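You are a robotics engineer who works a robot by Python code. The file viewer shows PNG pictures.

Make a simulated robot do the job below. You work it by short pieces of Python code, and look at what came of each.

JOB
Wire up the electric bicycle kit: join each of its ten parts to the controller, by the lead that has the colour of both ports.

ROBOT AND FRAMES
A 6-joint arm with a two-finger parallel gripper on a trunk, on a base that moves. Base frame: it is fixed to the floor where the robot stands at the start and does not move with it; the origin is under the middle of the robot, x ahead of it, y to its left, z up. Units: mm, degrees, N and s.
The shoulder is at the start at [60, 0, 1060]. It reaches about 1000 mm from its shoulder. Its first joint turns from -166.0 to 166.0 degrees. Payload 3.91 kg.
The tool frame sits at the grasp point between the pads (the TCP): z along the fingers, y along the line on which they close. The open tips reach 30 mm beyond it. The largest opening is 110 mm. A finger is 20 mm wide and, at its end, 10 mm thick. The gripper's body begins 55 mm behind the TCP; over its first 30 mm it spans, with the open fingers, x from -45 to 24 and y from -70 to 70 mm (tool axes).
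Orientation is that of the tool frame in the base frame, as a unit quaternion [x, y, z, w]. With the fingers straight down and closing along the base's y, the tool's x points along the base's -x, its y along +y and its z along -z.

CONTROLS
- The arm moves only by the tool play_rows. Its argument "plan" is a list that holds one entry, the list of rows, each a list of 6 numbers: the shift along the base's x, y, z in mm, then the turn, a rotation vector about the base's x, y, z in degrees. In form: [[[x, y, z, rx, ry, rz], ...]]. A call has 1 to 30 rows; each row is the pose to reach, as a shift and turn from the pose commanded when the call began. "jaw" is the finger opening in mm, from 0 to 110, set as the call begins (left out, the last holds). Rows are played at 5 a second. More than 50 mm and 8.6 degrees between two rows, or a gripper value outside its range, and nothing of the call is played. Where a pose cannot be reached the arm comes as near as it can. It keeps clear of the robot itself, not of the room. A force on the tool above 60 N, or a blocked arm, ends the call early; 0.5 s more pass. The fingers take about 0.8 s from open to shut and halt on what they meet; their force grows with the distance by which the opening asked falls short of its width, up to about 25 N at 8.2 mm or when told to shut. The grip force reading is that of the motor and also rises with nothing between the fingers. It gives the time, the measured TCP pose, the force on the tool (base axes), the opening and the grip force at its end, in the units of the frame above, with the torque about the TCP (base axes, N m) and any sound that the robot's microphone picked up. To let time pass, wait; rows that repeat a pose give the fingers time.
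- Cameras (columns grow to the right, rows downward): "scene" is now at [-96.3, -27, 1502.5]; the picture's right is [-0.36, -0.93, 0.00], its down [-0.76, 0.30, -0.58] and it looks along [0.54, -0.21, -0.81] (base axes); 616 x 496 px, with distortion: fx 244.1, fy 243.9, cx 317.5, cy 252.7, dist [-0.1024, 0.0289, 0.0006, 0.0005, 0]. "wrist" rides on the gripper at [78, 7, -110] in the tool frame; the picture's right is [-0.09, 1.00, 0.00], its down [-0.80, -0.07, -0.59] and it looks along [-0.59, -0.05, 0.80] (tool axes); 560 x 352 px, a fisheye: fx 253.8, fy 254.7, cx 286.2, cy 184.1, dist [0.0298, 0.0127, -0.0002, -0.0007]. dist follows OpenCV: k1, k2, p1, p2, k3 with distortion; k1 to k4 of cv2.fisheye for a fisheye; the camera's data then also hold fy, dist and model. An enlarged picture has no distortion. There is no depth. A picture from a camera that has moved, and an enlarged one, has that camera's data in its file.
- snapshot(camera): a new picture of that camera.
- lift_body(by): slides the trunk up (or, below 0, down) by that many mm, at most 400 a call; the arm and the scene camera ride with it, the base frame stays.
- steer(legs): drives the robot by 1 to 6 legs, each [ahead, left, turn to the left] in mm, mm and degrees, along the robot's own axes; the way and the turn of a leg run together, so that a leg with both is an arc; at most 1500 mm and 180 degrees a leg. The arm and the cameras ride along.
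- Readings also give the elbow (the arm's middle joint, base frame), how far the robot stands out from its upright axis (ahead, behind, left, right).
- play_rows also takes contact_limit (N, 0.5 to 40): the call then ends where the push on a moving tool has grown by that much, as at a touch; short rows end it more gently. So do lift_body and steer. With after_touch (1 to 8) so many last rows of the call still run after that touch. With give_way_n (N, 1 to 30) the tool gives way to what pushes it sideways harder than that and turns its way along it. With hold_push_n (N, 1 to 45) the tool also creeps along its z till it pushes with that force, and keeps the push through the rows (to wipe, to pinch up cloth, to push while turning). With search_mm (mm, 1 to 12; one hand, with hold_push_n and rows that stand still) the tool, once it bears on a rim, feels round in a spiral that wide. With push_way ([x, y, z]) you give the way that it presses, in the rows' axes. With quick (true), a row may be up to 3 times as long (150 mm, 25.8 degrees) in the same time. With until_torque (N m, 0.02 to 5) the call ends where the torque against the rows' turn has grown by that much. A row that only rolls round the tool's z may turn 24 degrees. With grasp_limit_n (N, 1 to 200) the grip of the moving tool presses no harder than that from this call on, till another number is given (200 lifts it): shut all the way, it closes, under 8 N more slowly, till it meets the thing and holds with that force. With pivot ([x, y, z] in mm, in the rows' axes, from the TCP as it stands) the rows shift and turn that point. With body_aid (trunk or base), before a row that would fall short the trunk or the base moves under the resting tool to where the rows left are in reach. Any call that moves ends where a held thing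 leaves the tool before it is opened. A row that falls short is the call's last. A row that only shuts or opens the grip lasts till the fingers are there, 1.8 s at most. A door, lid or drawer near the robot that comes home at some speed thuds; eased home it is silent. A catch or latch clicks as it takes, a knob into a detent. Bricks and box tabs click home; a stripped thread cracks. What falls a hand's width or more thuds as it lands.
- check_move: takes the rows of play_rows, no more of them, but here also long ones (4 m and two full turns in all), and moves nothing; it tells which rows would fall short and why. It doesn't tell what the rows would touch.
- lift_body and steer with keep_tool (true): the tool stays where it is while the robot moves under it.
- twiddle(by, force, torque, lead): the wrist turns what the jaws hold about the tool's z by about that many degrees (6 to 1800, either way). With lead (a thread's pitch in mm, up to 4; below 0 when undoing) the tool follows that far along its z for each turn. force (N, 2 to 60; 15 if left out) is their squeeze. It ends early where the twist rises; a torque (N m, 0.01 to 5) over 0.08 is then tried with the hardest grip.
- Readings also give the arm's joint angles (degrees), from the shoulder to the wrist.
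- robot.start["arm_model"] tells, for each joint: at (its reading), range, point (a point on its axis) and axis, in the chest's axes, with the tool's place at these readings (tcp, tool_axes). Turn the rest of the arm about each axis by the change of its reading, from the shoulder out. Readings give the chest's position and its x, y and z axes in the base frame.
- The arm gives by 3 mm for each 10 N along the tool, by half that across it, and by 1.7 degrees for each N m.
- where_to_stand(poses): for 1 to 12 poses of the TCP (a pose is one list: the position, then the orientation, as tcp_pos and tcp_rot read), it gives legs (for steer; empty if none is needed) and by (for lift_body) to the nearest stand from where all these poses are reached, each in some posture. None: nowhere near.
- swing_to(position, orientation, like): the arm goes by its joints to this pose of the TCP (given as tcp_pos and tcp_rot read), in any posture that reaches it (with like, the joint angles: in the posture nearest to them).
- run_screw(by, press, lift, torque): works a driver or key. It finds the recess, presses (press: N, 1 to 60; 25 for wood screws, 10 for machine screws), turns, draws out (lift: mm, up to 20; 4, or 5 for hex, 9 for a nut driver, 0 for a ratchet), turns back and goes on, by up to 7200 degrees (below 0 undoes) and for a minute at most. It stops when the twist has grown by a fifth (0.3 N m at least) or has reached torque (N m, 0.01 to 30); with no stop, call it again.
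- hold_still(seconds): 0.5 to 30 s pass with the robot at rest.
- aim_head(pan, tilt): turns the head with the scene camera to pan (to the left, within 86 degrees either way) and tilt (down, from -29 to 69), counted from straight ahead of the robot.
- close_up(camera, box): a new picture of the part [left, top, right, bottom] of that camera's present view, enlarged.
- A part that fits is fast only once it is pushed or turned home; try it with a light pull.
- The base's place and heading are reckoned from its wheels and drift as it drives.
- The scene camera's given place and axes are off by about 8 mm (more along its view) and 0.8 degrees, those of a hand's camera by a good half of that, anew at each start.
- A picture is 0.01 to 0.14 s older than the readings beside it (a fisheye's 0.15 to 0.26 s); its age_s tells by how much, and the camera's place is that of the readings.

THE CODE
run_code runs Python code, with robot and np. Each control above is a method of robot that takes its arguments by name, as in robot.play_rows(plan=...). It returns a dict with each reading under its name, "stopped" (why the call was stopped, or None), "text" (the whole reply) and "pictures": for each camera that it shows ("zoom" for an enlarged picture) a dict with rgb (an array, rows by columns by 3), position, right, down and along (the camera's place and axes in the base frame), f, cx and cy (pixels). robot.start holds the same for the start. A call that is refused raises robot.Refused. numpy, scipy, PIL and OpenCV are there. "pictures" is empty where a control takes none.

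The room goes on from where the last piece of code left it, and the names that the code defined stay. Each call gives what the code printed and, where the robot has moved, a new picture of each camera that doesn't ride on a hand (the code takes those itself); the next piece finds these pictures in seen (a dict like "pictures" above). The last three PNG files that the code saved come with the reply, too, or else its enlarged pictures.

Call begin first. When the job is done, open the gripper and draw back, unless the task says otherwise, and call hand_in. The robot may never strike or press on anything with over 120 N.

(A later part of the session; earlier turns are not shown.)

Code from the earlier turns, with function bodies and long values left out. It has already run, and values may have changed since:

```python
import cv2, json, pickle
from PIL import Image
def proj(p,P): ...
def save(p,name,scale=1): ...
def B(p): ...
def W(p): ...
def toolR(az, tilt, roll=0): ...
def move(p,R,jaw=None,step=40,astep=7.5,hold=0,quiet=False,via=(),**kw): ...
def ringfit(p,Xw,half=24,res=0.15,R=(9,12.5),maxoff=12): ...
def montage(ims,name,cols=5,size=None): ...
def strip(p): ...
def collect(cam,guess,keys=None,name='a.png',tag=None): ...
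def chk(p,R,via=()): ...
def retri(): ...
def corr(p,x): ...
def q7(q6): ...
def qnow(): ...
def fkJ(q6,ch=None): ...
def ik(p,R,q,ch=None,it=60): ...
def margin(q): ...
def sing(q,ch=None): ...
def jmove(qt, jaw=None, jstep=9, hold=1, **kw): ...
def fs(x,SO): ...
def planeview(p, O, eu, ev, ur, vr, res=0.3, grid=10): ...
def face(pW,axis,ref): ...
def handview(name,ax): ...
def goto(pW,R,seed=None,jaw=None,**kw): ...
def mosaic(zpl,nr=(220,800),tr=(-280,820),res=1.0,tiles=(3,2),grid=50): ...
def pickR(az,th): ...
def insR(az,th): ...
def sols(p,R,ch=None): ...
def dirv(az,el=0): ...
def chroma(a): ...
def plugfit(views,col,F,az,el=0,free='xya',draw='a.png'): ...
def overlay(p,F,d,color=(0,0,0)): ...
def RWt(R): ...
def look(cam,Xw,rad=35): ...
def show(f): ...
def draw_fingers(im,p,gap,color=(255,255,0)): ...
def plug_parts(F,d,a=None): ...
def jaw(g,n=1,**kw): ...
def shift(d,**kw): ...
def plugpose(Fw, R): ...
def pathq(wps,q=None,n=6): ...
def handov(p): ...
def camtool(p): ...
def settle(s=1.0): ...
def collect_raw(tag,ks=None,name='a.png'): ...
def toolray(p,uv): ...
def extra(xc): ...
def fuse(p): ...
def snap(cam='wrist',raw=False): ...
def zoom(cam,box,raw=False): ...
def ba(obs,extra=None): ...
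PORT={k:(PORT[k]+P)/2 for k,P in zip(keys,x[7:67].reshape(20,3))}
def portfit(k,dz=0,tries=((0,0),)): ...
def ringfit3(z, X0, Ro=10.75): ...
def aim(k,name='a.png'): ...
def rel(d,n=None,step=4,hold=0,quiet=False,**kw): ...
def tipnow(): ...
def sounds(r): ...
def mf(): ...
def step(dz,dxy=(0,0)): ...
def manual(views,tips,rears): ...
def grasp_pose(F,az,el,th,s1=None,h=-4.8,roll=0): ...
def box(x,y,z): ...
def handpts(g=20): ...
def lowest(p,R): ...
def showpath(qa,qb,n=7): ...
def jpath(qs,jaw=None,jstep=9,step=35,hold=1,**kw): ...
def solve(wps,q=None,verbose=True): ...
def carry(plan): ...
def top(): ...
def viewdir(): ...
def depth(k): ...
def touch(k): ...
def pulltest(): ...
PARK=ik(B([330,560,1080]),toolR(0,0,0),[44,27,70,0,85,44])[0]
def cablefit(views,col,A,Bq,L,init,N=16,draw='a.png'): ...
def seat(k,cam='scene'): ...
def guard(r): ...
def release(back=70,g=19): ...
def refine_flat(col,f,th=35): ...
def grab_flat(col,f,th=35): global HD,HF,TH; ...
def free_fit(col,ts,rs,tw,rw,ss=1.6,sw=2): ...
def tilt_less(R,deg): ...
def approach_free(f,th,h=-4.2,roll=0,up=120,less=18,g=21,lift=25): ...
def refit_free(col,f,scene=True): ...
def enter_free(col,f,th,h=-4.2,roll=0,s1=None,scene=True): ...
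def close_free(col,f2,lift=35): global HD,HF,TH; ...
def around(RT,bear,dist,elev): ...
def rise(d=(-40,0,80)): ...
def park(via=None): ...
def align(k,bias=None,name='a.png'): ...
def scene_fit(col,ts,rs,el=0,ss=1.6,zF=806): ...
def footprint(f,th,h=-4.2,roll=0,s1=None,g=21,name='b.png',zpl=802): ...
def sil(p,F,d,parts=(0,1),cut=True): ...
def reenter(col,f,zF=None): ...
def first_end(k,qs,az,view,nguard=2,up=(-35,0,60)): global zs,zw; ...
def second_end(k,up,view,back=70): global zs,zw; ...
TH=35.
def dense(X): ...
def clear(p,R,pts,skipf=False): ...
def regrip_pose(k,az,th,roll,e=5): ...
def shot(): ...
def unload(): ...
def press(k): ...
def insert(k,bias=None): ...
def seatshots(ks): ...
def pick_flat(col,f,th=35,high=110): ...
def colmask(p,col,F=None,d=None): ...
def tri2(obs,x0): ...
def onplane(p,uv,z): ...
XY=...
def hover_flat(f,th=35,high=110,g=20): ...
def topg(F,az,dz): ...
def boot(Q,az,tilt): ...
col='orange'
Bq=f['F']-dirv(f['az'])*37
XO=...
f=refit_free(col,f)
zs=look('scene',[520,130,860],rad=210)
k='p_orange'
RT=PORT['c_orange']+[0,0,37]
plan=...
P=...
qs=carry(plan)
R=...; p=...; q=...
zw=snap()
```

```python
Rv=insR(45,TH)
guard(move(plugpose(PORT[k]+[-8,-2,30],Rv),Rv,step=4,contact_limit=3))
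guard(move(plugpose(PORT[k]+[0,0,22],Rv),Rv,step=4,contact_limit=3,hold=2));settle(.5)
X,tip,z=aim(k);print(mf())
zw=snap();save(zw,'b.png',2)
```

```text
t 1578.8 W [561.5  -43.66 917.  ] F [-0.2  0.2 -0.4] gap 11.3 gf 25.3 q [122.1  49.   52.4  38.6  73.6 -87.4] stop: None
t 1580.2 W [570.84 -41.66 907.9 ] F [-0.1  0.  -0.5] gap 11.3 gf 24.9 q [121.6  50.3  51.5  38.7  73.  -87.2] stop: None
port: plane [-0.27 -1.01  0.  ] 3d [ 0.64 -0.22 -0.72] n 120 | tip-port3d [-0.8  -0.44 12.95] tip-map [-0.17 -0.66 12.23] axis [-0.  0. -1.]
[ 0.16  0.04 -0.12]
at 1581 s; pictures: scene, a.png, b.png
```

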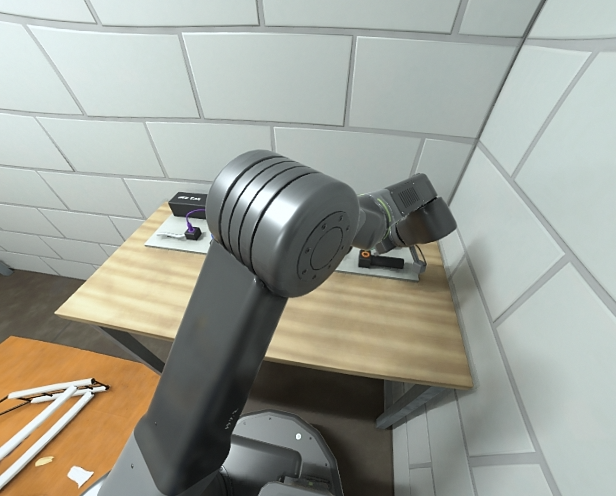

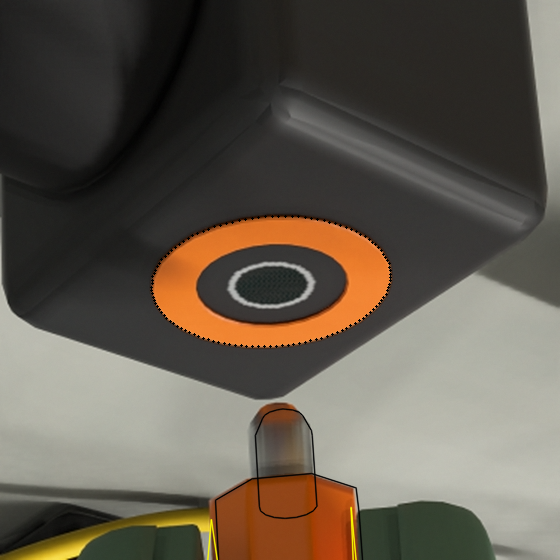

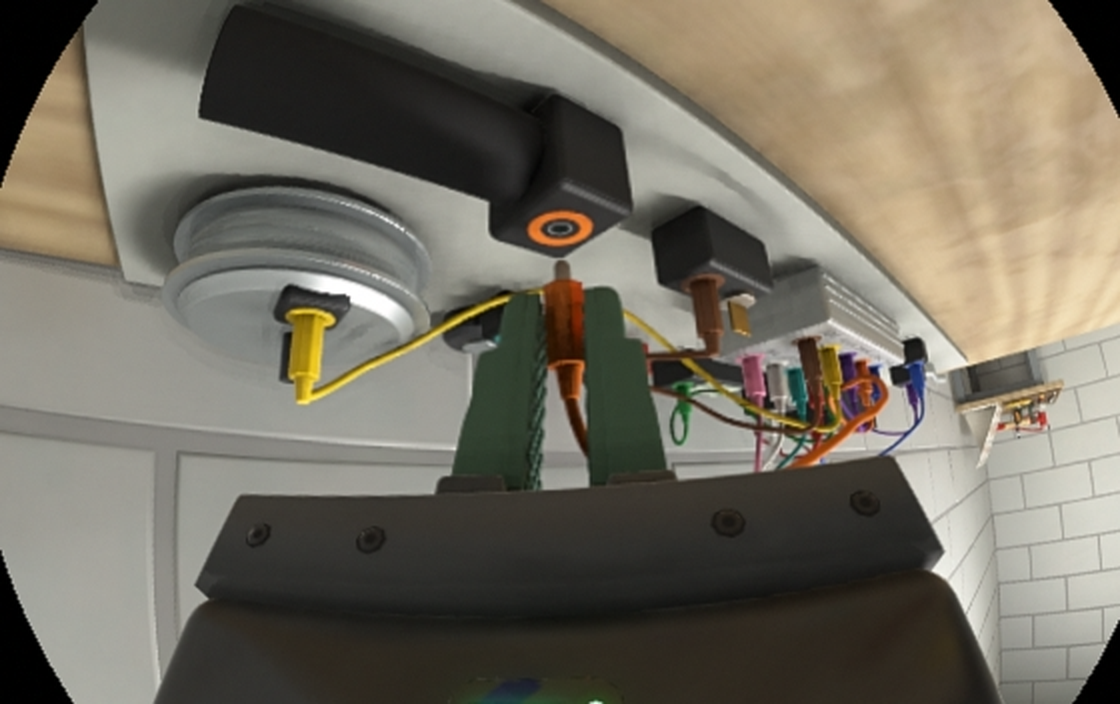

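```python
ok=insert(k)
if ok:
    release(70);rise([-55,0,55]);settle(.5)
zw=snap();save(zw,'b.png',2)
sh=seatshots(['p_orange','p_brown','p_yellow','p_teal','p_pink']);montage(sh,'c.png');print(ok)
```

```text
port: plane [-0.27 -1.01  0.  ] 3d [ 0.61 -0.24 -0.71] n 120 | tip-port3d [-0.5  -0.7  12.94] tip-map [ 0.12 -0.94 12.23] axis [-0.  0. -1.]
port: plane [ 0.17 -1.7   0.  ] 3d [ 0.94 -1.03 -0.57] n 112 | tip-port3d [ 0.   -0.53  4.39] tip-map [ 0.94 -1.56  3.82] axis [-0.  0. -1.]
touch: tip [ 0.09 -1.46 -2.03] F [ 1.03  0.55 -0.48] stopped []
False
at 1586 s; pictures: scene, a.png, b.png, c.png
```

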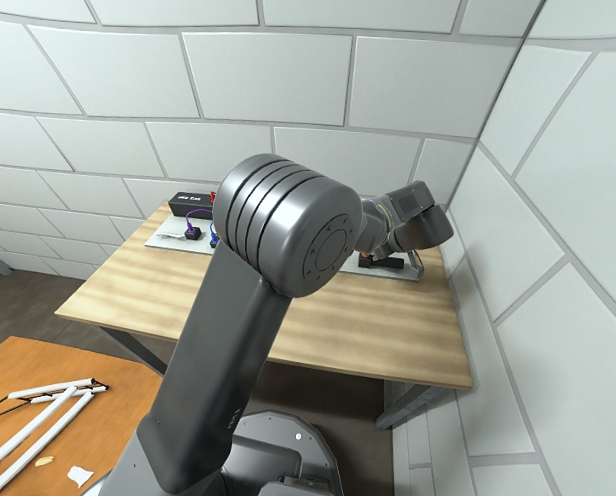

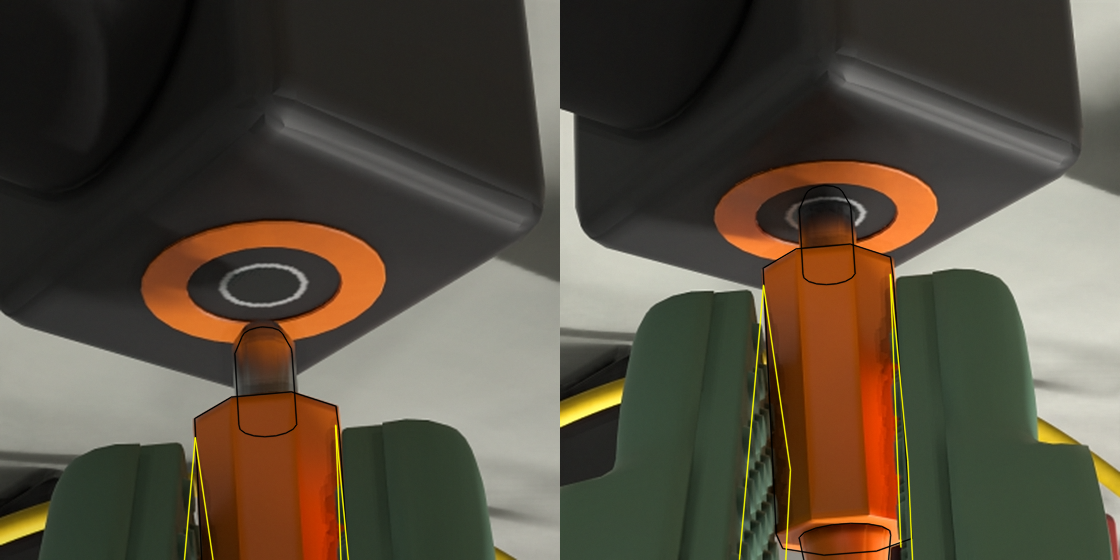

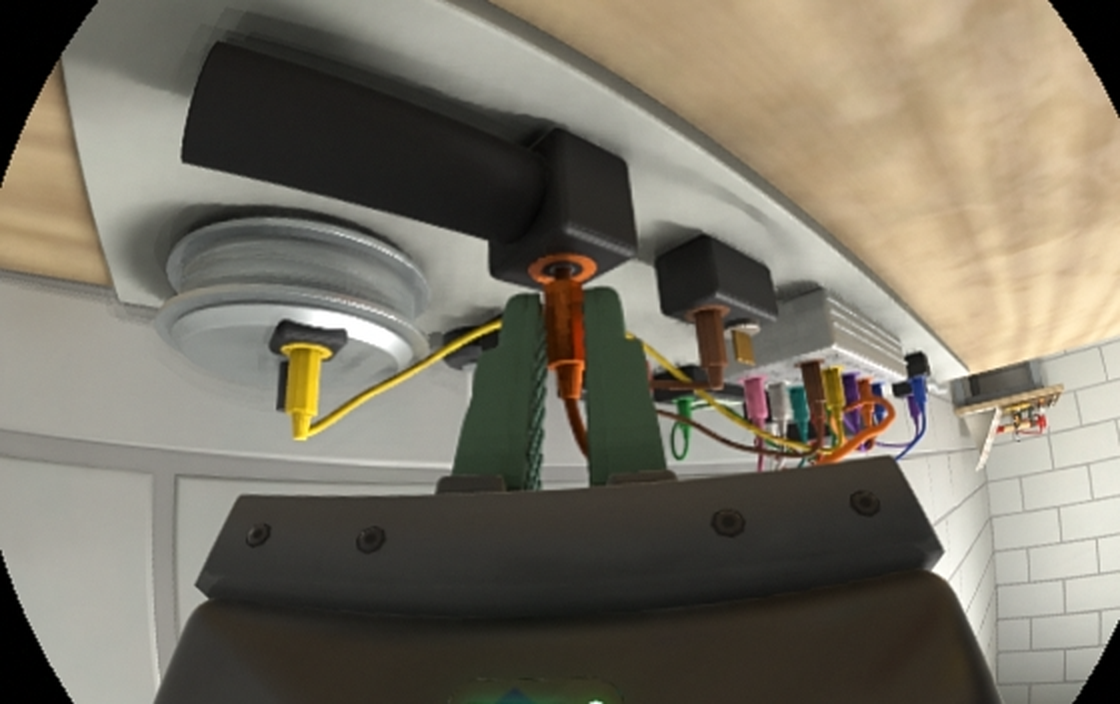

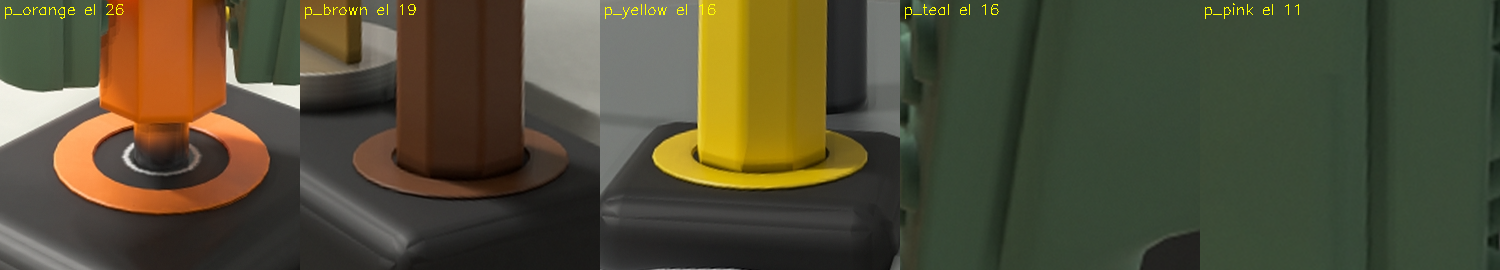

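```python
ok=press(k);unload()
d,z=depth(k);print('final tip',d,'ok',ok);Image.fromarray(handov(z)).save('a.png')
if ok:
    release(70);rise([-55,0,55]);settle(.5)
zw=snap();save(zw,'b.png',2)
sh=seatshots(['p_orange','p_brown','p_yellow','p_teal','p_pink']);montage(sh,'c.png');print(ok)
```

```text
dz -4 tip [ 1.12 -1.88 -3.62] F [-0.25  3.11  6.5 ] []
  dz -1.8 tip [ 1.26 -1.98 -4.19] F [0.59 2.01 8.3 ] []
  dz -1.8 tip [ 1.41 -0.73 -6.69] F [-2.17  1.22 11.66] []
  dz -1.8 tip [ 1.32 -0.88 -8.34] F [-1.83  1.66  9.31] ['heard: snap']
  dz -1.8 tip [ -0.18   0.14 -10.49] F [-0.21  3.68 10.04] []
  dz -1.8 tip [ -0.18   0.14 -10.49] F [-2.31  2.04 13.8 ] []
  dz -1.8 tip [ -0.27   0.35 -10.5 ] F [-0.49  2.09 17.61] []
  dz 6.0 tip [ -0.16   0.16 -10.54] F [0.28 3.64 4.95] []
  dz 1.2 tip [ -0.25   0.23 -10.49] F [0.66 2.64 2.47] []
final tip [ -0.02  -0.18 -10.17] ok True
t 1597.1 W [569.82 -41.55 885.8 ] F [-0.3  0.3  0.1] gap 19.3 gf 0.0 q [121.8  51.8  52.5  39.6  71.3 -89.3] stop: None
t 1600.4 W [540.76 -74.67 940.7 ] F [ 0.4 -0.1  0.2] gap 19.3 gf 0.1 q [125.5  47.9  50.5  38.3  77.9 -88.6] stop: None
t 1604.0 W [485.29 -74.4  995.6 ] F [ 0.3 -0.2  0.4] gap 19.3 gf 0.0 q [128.7  40.   55.4  38.   82.2 -89.2] stop: None
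True
at 1605 s; pictures: scene, a.png, b.png, c.png
```

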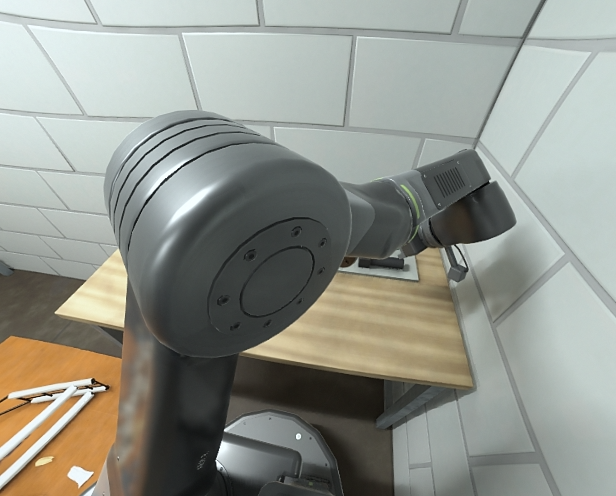

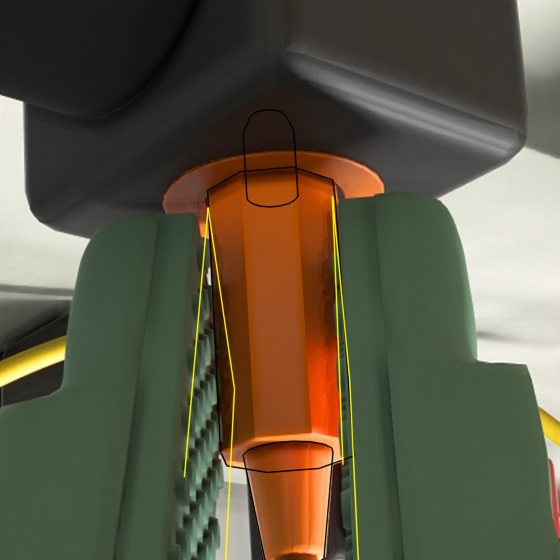

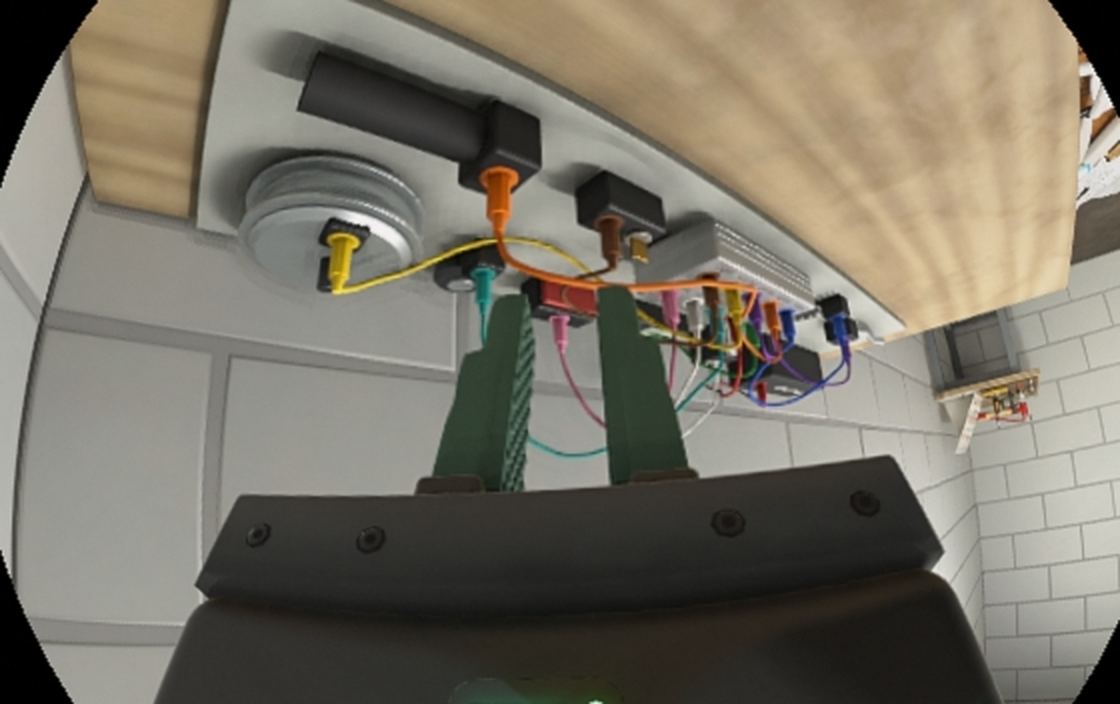

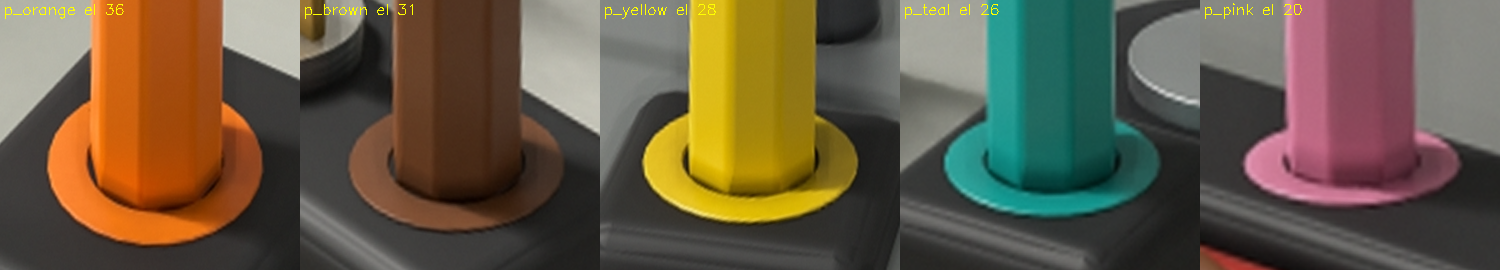

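```python
qs=solve([([470,20,1050],insR(35,22)),([490,170,1020],insR(25,25))])
guard(jpath(qs,step=20));settle(.5)
zw=snap();save(zw,'a.png',2)
C=['c_brown','c_yellow','c_purple','c_orange','c_blue','c_pink','c_white','c_teal','c_red','c_green']
sh=seatshots(C)
def grid(sh,n,name):
    while len(sh)%n: sh=sh+[np.zeros_like(sh[0])]
    Image.fromarray(np.vstack([np.hstack(sh[i:i+n]) for i in range(0,len(sh),n)])).save(name)
grid(sh,5,'b.png')
qs=solve([([490,400,1020],insR(-12,25))])
guard(jpath(qs,step=20));settle(.5)
sh2=seatshots(C+['p_blue','p_purple','p_red','p_white','p_green']);grid(sh2,5,'c.png')
```

```text
[115.  27.  66.  20.  77. -63.] sing 110 lowz 965 maxn 520
[ 96.  21.  80.  15.  58. -38.] sing 95 lowz 989 maxn 519
t 1607.7 W [ 489.2   171.77 1022.  ] F [-0.1  0.9  0.9] gap 19.3 gf 0.0 q [ 96.1  20.8  80.   15.   58.4 -37.4] stop: None
[ 60.  23.  84. -20.  55.  50.] sing 86 lowz 981 maxn 525
t 1611.9 W [ 488.99  399.35 1018.9 ] F [1.  0.1 0.8] gap 19.3 gf 0.1 q [ 60.4  22.8  84.3 -20.1  55.2  49.7] stop: None
at 1612 s; pictures: scene, a.png, b.png, c.png
```

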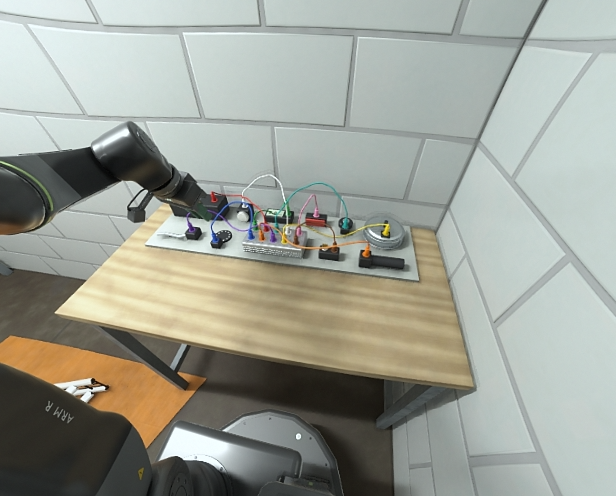

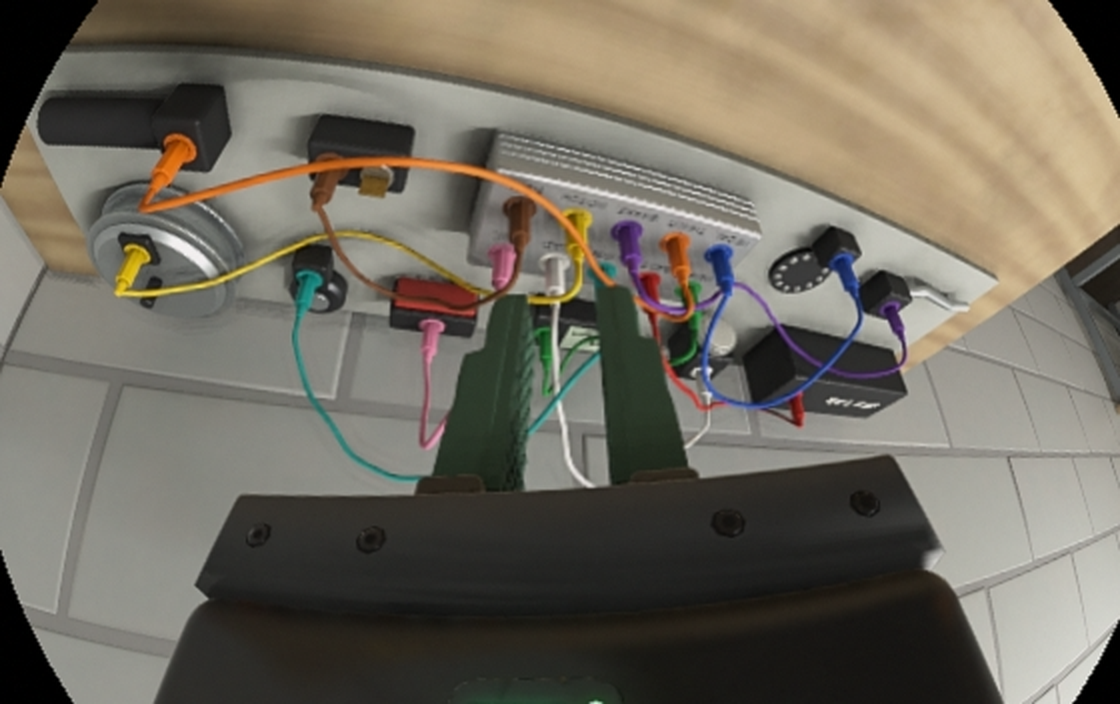

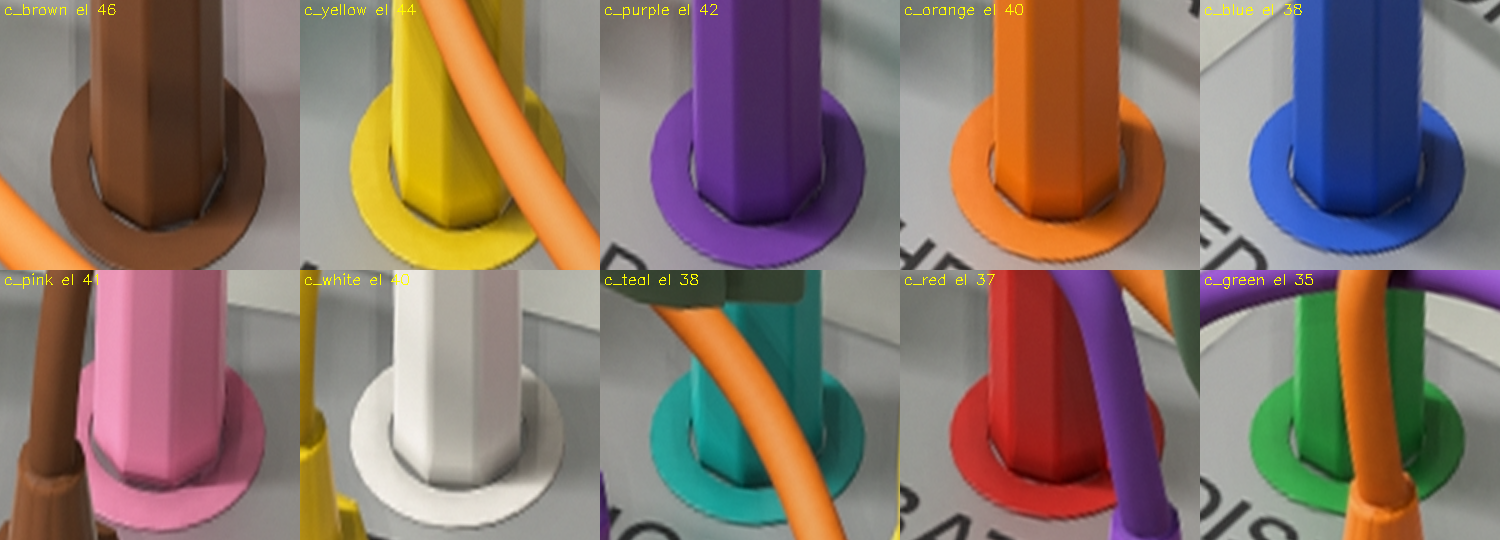

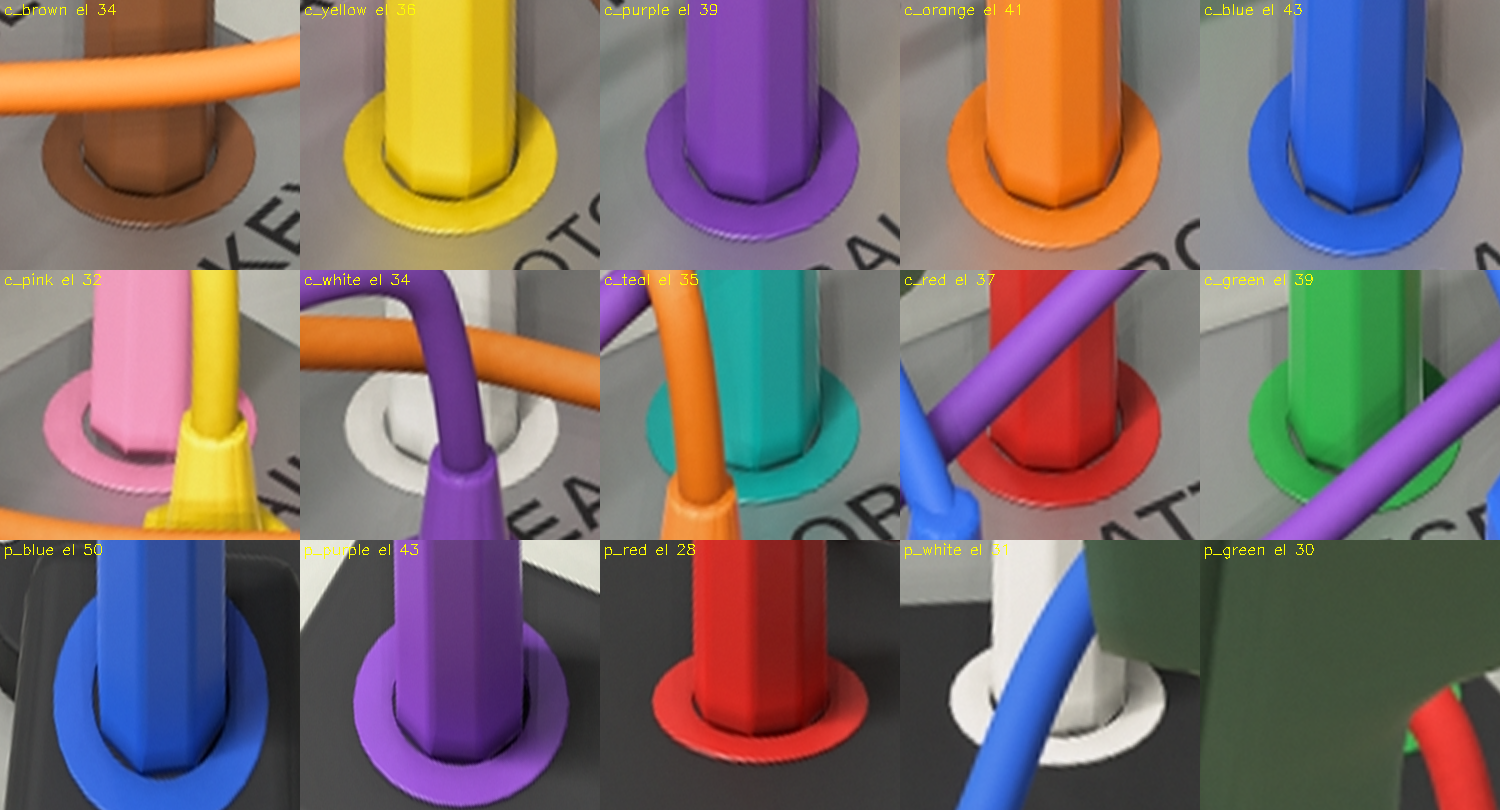

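```python
zwL=snap()
qs=solve([([480,250,1040],insR(10,20)),([530,90,1020],insR(55,28))])
guard(jpath(qs,step=20));settle(.5)
zwR=snap();save(zwR,'a.png',2)
sh=seatshots(['c_pink','c_white','c_brown','p_pink','p_green']);grid(sh,5,'b.png')
z=look('wrist',PORT['c_pink']+[0,0,45],rad=75);save(z,'c.png',1.6)
```

```text
[82. 18. 82.  1. 60. -4.] sing 86 lowz 987 maxn 515
[109.  34.  60.  27.  79. -78.] sing 94 lowz 989 maxn 573
t 1617.4 W [ 527.43   90.56 1022.5 ] F [-0.6 -0.3 -0.7] gap 19.3 gf 0.1 q [108.8  33.4  60.5  27.3  79.1 -77.7] stop: None
at 1618 s; pictures: scene, a.png, b.png, c.png
```

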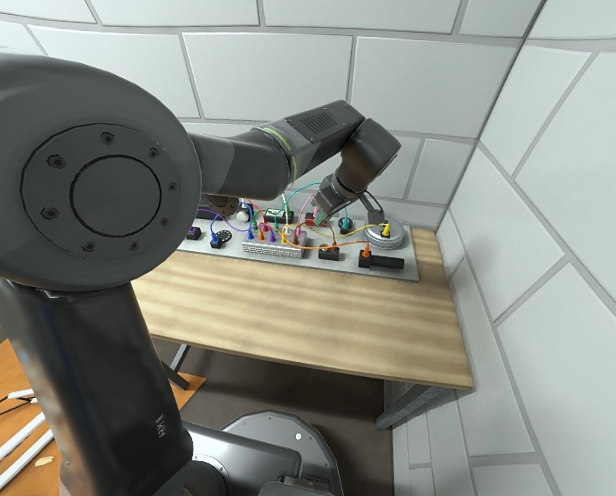

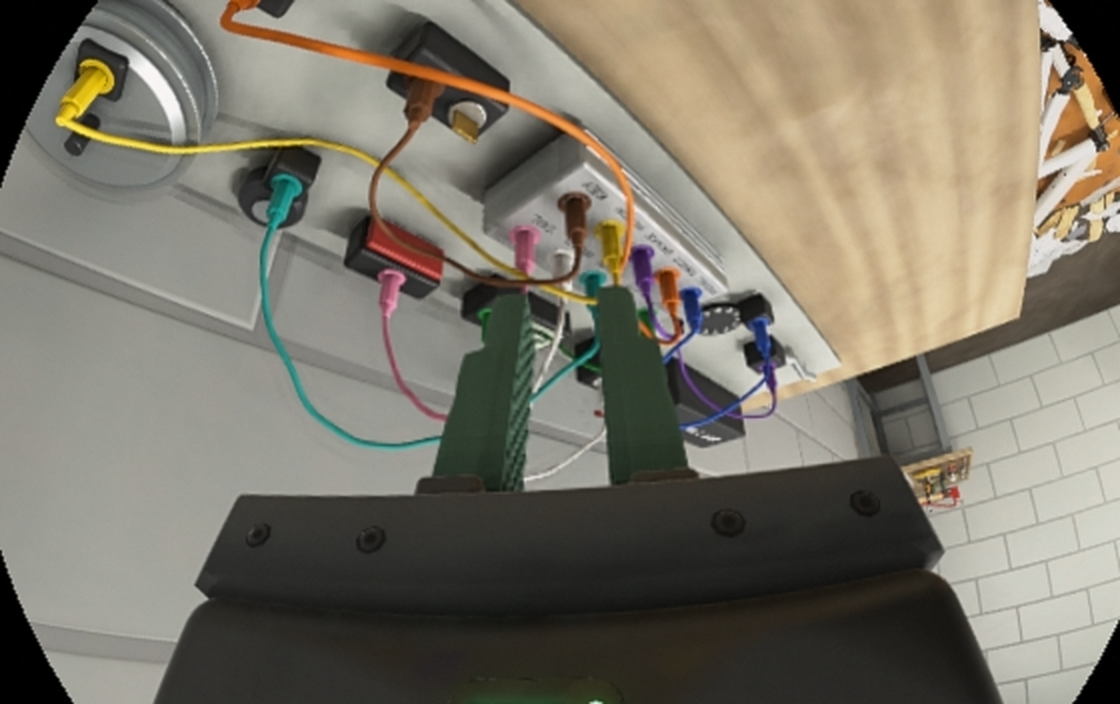

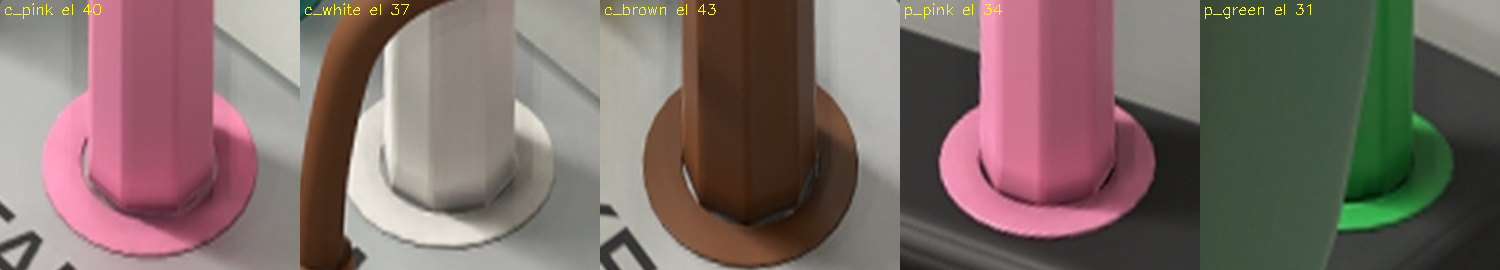

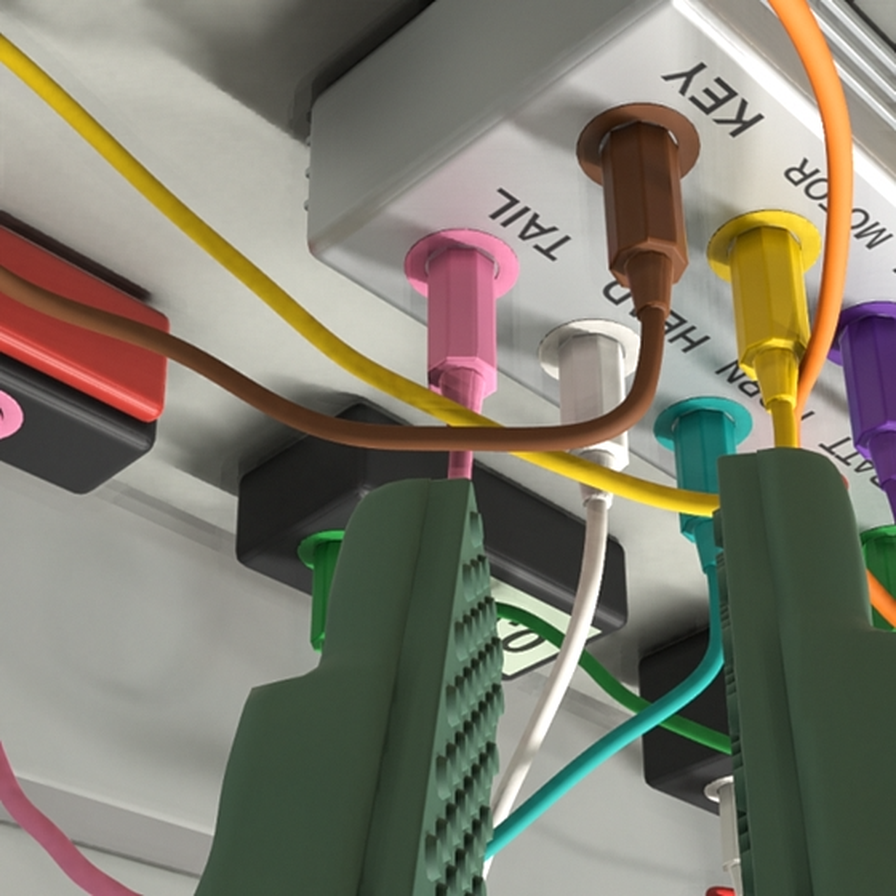

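```python
qs=solve([([450,80,1010],insR(40,32)),([440,90,915],insR(32,55))])
print([W(x).round(0) for x in fkJ(qs[-1])[3][-4:]],lowest(*fkJ(qs[-1])[:2]))
guard(jpath(qs[:1],step=20,jaw=50));guard(jpath(qs[1:],step=10,contact_limit=4));settle(.5)
zwF=snap();save(zwF,'a.png',2)
sh=seatshots(C);grid(sh,5,'b.png')
```

```text
[114.  23.  79.  31.  67. -74.] sing 111 lowz 979 maxn 572
[ 124.   29.   94.   68.   54. -108.] sing 86 lowz 890 maxn 482
[array([ 113.,  157., 1322.]), array([ 169.,  118., 1217.]), array([ 298.,    1., 1033.]), array([346.,  31., 992.])] (array([444.84, 117.79, 889.6 ]), np.float64(476.8221977240085))
t 1619.6 W [ 448.21   79.25 1009.7 ] F [0.3 0.4 0.1] gap 50.3 gf 0.1 q [113.9  22.6  79.   31.4  66.8 -74.2] stop: None
t 1623.8 W [439.33  88.88 915.5 ] F [-0.2  0.   0.2] gap 50.3 gf 0.0 q [ 123.8   29.1   93.8   68.2   54.  -108.4] stop: None
at 1624 s; pictures: scene, a.png, b.png
```

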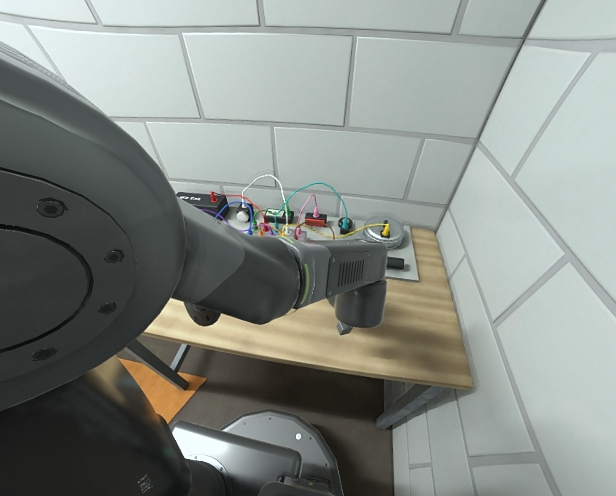

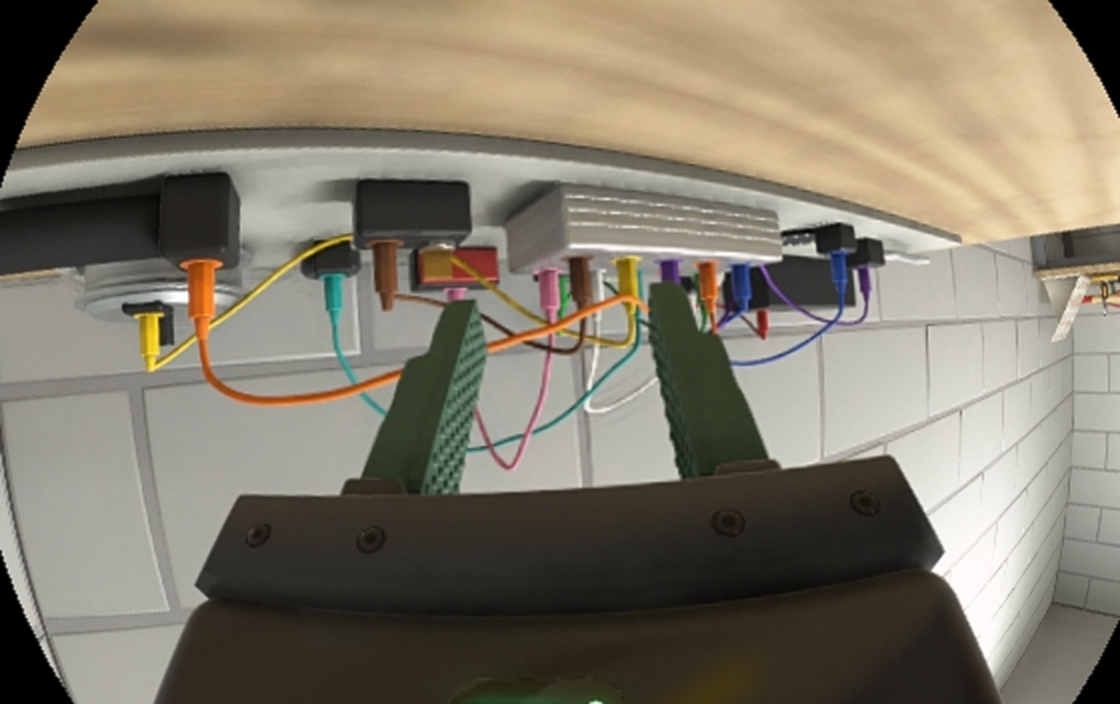

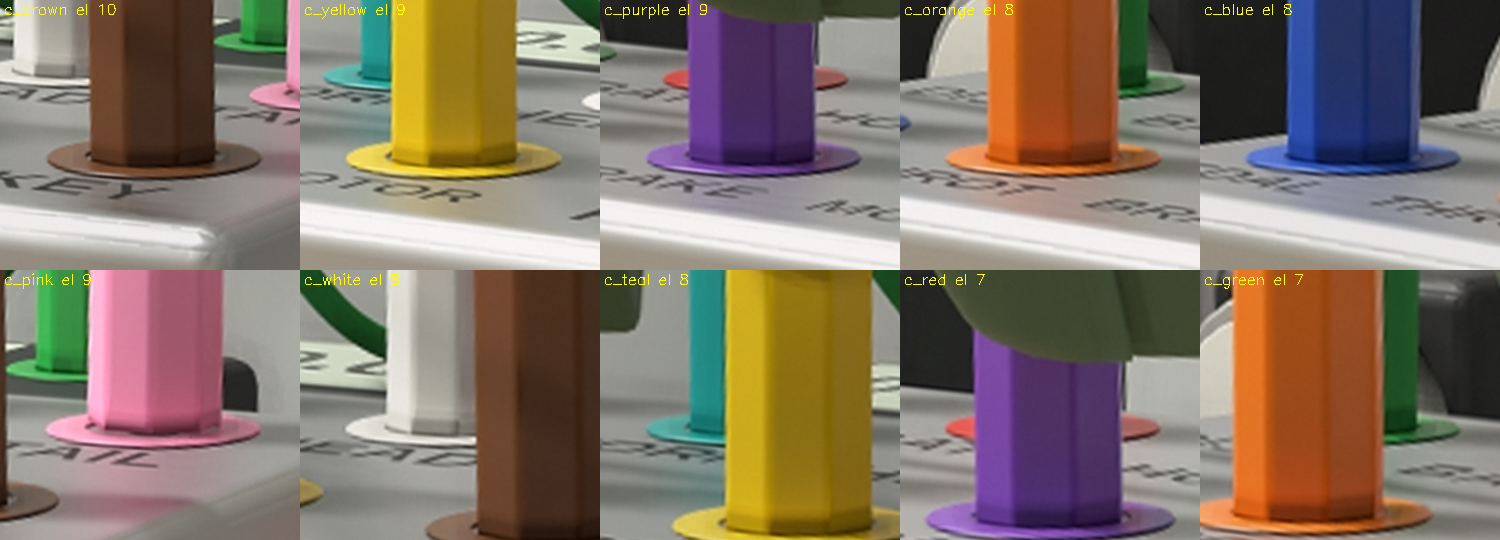

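```python
GLARE=False
guard(jpath(solve([([440,120,1020],insR(30,28))]),step=15));jpath([PARK],jaw=17);settle(.5)
zs=look('scene',[640,160,910],rad=150);save(zs,'c.png',1.6)
V=[zwL,zwR,zwF,zs]
XK=cablefit(V,'pink',PORT['c_pink']+[0,0,37],PORT['p_pink']+[0,0,37],263,[[635,187,930],[660,175,980],[720,158,960]],N=16,draw='a.png');print('pink',XK.round(0).tolist())
XY=cablefit(V,'yellow',PORT['c_yellow']+[0,0,37],PORT['p_yellow']+[0,0,37],415,list(XY[1:-1]),N=24,draw=None);print('yellow',XY[:9].round(0).tolist())
XN=cablefit(V,'brown',PORT['c_brown']+[0,0,37],PORT['p_brown']+[0,0,35],255,[[595,180,915],[625,160,915],[665,120,895],[650,75,880]],N=16,draw='b.png');print('brown',XN[:10].round(0).tolist())
XT=cablefit(V,'teal',PORT['c_teal']+[0,0,37],PORT['p_teal']+[0,0,37],420,[[640,250,930],[670,180,990],[700,90,980],[715,50,920]],N=20,draw=None);print('teal',XT[:13].round(0).tolist())
XW=cablefit(V,'white',PORT['c_white']+[0,0,37],PORT['p_white']+[0,0,37],420,[[640,228,940],[670,280,1000],[720,370,980]],N=20,draw=None);print('white',XW[:9].round(0).tolist())
```

```text
[106.  17.  84.  23.  61. -55.] sing 86 lowz 891 maxn 477
t 1627.0 W [ 438.7   120.58 1020.9 ] F [ 0.4 -0.4 -0.5] gap 50.3 gf 0.1 q [106.3  17.1  84.3  23.5  60.7 -55.4] stop: None
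t 1631.2 W [ 328.27  560.35 1081.3 ] F [ 0.2 -0.7 -1.3] gap 17.3 gf 0.1 q [40.4 20.7 70.1  0.1 89.3 48.5] stop: None
pink [[637.0, 187.0, 889.0], [639.0, 186.0, 902.0], [630.0, 181.0, 901.0], [633.0, 179.0, 916.0], [638.0, 173.0, 938.0], [647.0, 157.0, 974.0], [651.0, 147.0, 987.0], [664.0, 148.0, 984.0], [675.0, 146.0, 975.0], [688.0, 149.0, 970.0], [695.0, 147.0, 960.0], [682.0, 147.0, 971.0], [691.0, 147.0, 963.0], [703.0, 151.0, 957.0], [716.0, 151.0, 944.0], [735.0, 150.0, 907.0], [747.0, 151.0, 885.0]]
yellow [[592.0, 222.0, 889.0], [595.0, 219.0, 905.0], [606.0, 212.0, 906.0], [617.0, 200.0, 899.0], [628.0, 189.0, 893.0], [639.0, 178.0, 886.0], [646.0, 168.0, 876.0], [655.0, 164.0, 870.0], [656.0, 153.0, 863.0]]
brown [[593.0, 186.0, 889.0], [593.0, 184.0, 904.0], [604.0, 180.0, 909.0], [616.0, 175.0, 906.0], [629.0, 170.0, 903.0], [642.0, 166.0, 898.0], [650.0, 157.0, 893.0], [656.0, 143.0, 888.0], [666.0, 129.0, 873.0], [676.0, 114.0, 863.0]]
teal [[636.0, 259.0, 889.0], [639.0, 262.0, 907.0], [640.0, 251.0, 918.0], [653.0, 243.0, 926.0], [662.0, 234.0, 936.0], [669.0, 228.0, 947.0], [680.0, 217.0, 957.0], [697.0, 202.0, 968.0], [712.0, 186.0, 974.0], [708.0, 172.0, 979.0], [722.0, 175.0, 976.0], [735.0, 160.0, 980.0], [749.0, 143.0, 976.0]]
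white [[636.0, 223.0, 889.0], [636.0, 222.0, 910.0], [637.0, 218.0, 929.0], [641.0, 224.0, 950.0], [654.0, 233.0, 965.0], [670.0, 238.0, 974.0], [687.0, 250.0, 975.0], [705.0, 281.0, 977.0], [716.0, 300.0, 981.0]]
at 1632 s; pictures: scene, c.png
```

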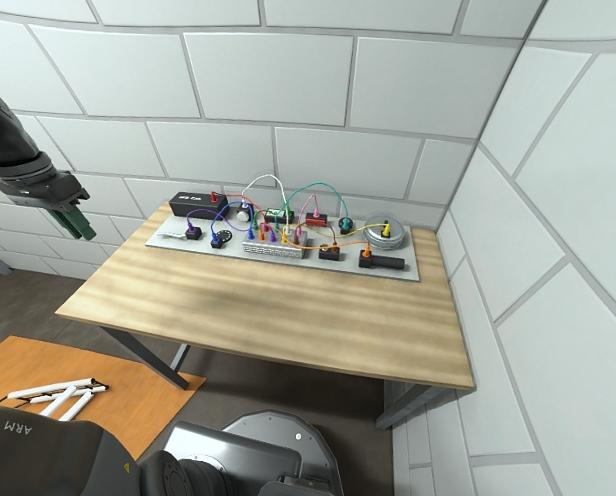

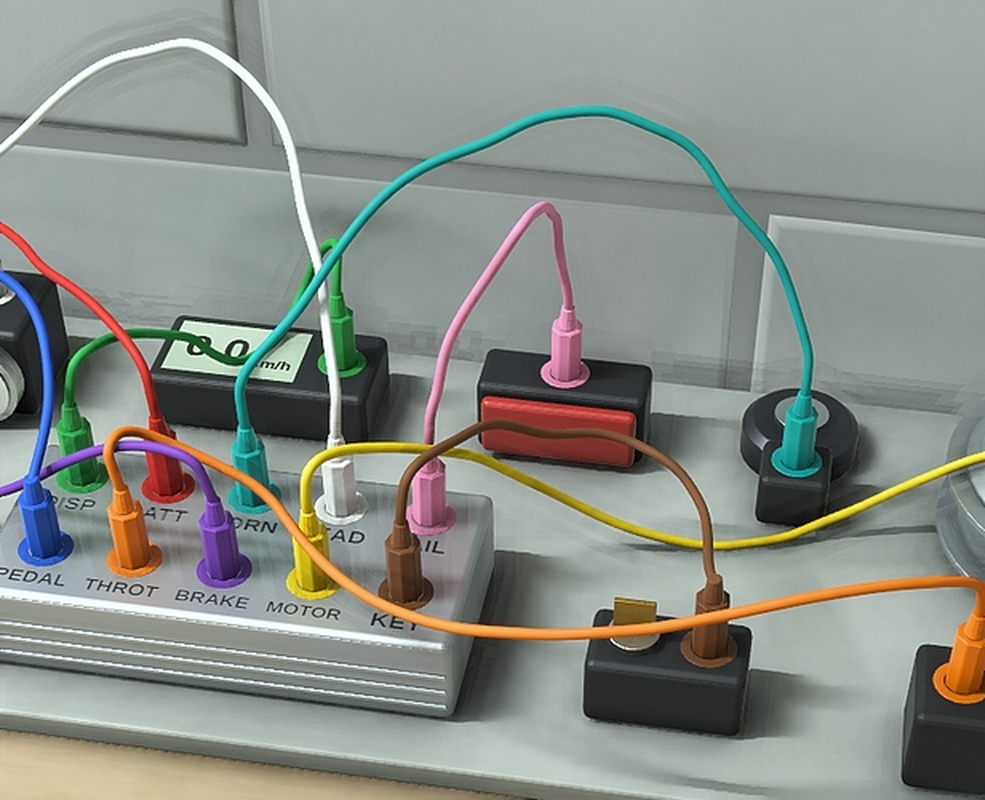

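```python
k='c_pink';Rv=insR(-6,33);C2=np.array([10,-0.4,30.])
def cpose(P): return np.array(P,float)-RWt(Rv)@C2
P0=PORT[k]+[0,-1,0]
qs=solve([(cpose([520,200,1010]),insR(-6,22)),(cpose([575,193,965]),Rv),(cpose([P0[0]-22,P0[1]+2,925]),Rv)])
guard(jpath(qs[:2],step=20,jaw=17));guard(jpath(qs[2:],step=6,contact_limit=3))
guard(move(cpose([P0[0]-14,P0[1]+1.5,915]),Rv,step=3,contact_limit=3,hold=1));settle(.5)
zw=snap();save(zw,'a.png',2)
z=look('wrist',PORT[k]+[0,0,35],rad=45)
im=z['rgb'].copy()
for zz in (0,26,37):
    u=np.ravel(proj(z,B(P0+[0,0,zz])));cv2.circle(im,(int(u[0]),int(u[1])),3,(0,0,0),-1)
Image.fromarray(im).resize((900,900)).save('b.png')
pt,Rt=z['tcp'];print(Rt.T@(B(P0+[0,0,37])-pt))
```

```text
[87. 22. 79. -4. 58. 10.] sing 92 lowz 1009 maxn 535
[87. 27. 82. -7. 38. 13.] sing 63 lowz 965 maxn 594
[88. 35. 78. -7. 35. 12.] sing 60 lowz 925 maxn 634
t 1637.6 W [567.13 193.99 993.9 ] F [-0.1  0.3 -0.2] gap 17.3 gf 0.1 q [86.8 27.4 82.4 -8.1 37.6 13.9] stop: None
t 1640.6 W [608.03 186.84 953.3 ] F [-0.3  0.5 -0.5] gap 17.3 gf 0.1 q [87.9 34.6 78.  -7.1 34.8 12. ] stop: None
t 1641.8 W [613.54 190.18 947.5 ] F [ 0.1 -0.8 -0.2] gap 17.3 gf 0.0 q [87.7 35.9 77.3 -7.5 34.2 12.6] stop: None
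[11.51 -1.88 61.44]
at 1642 s; pictures: scene, a.png, b.png
```

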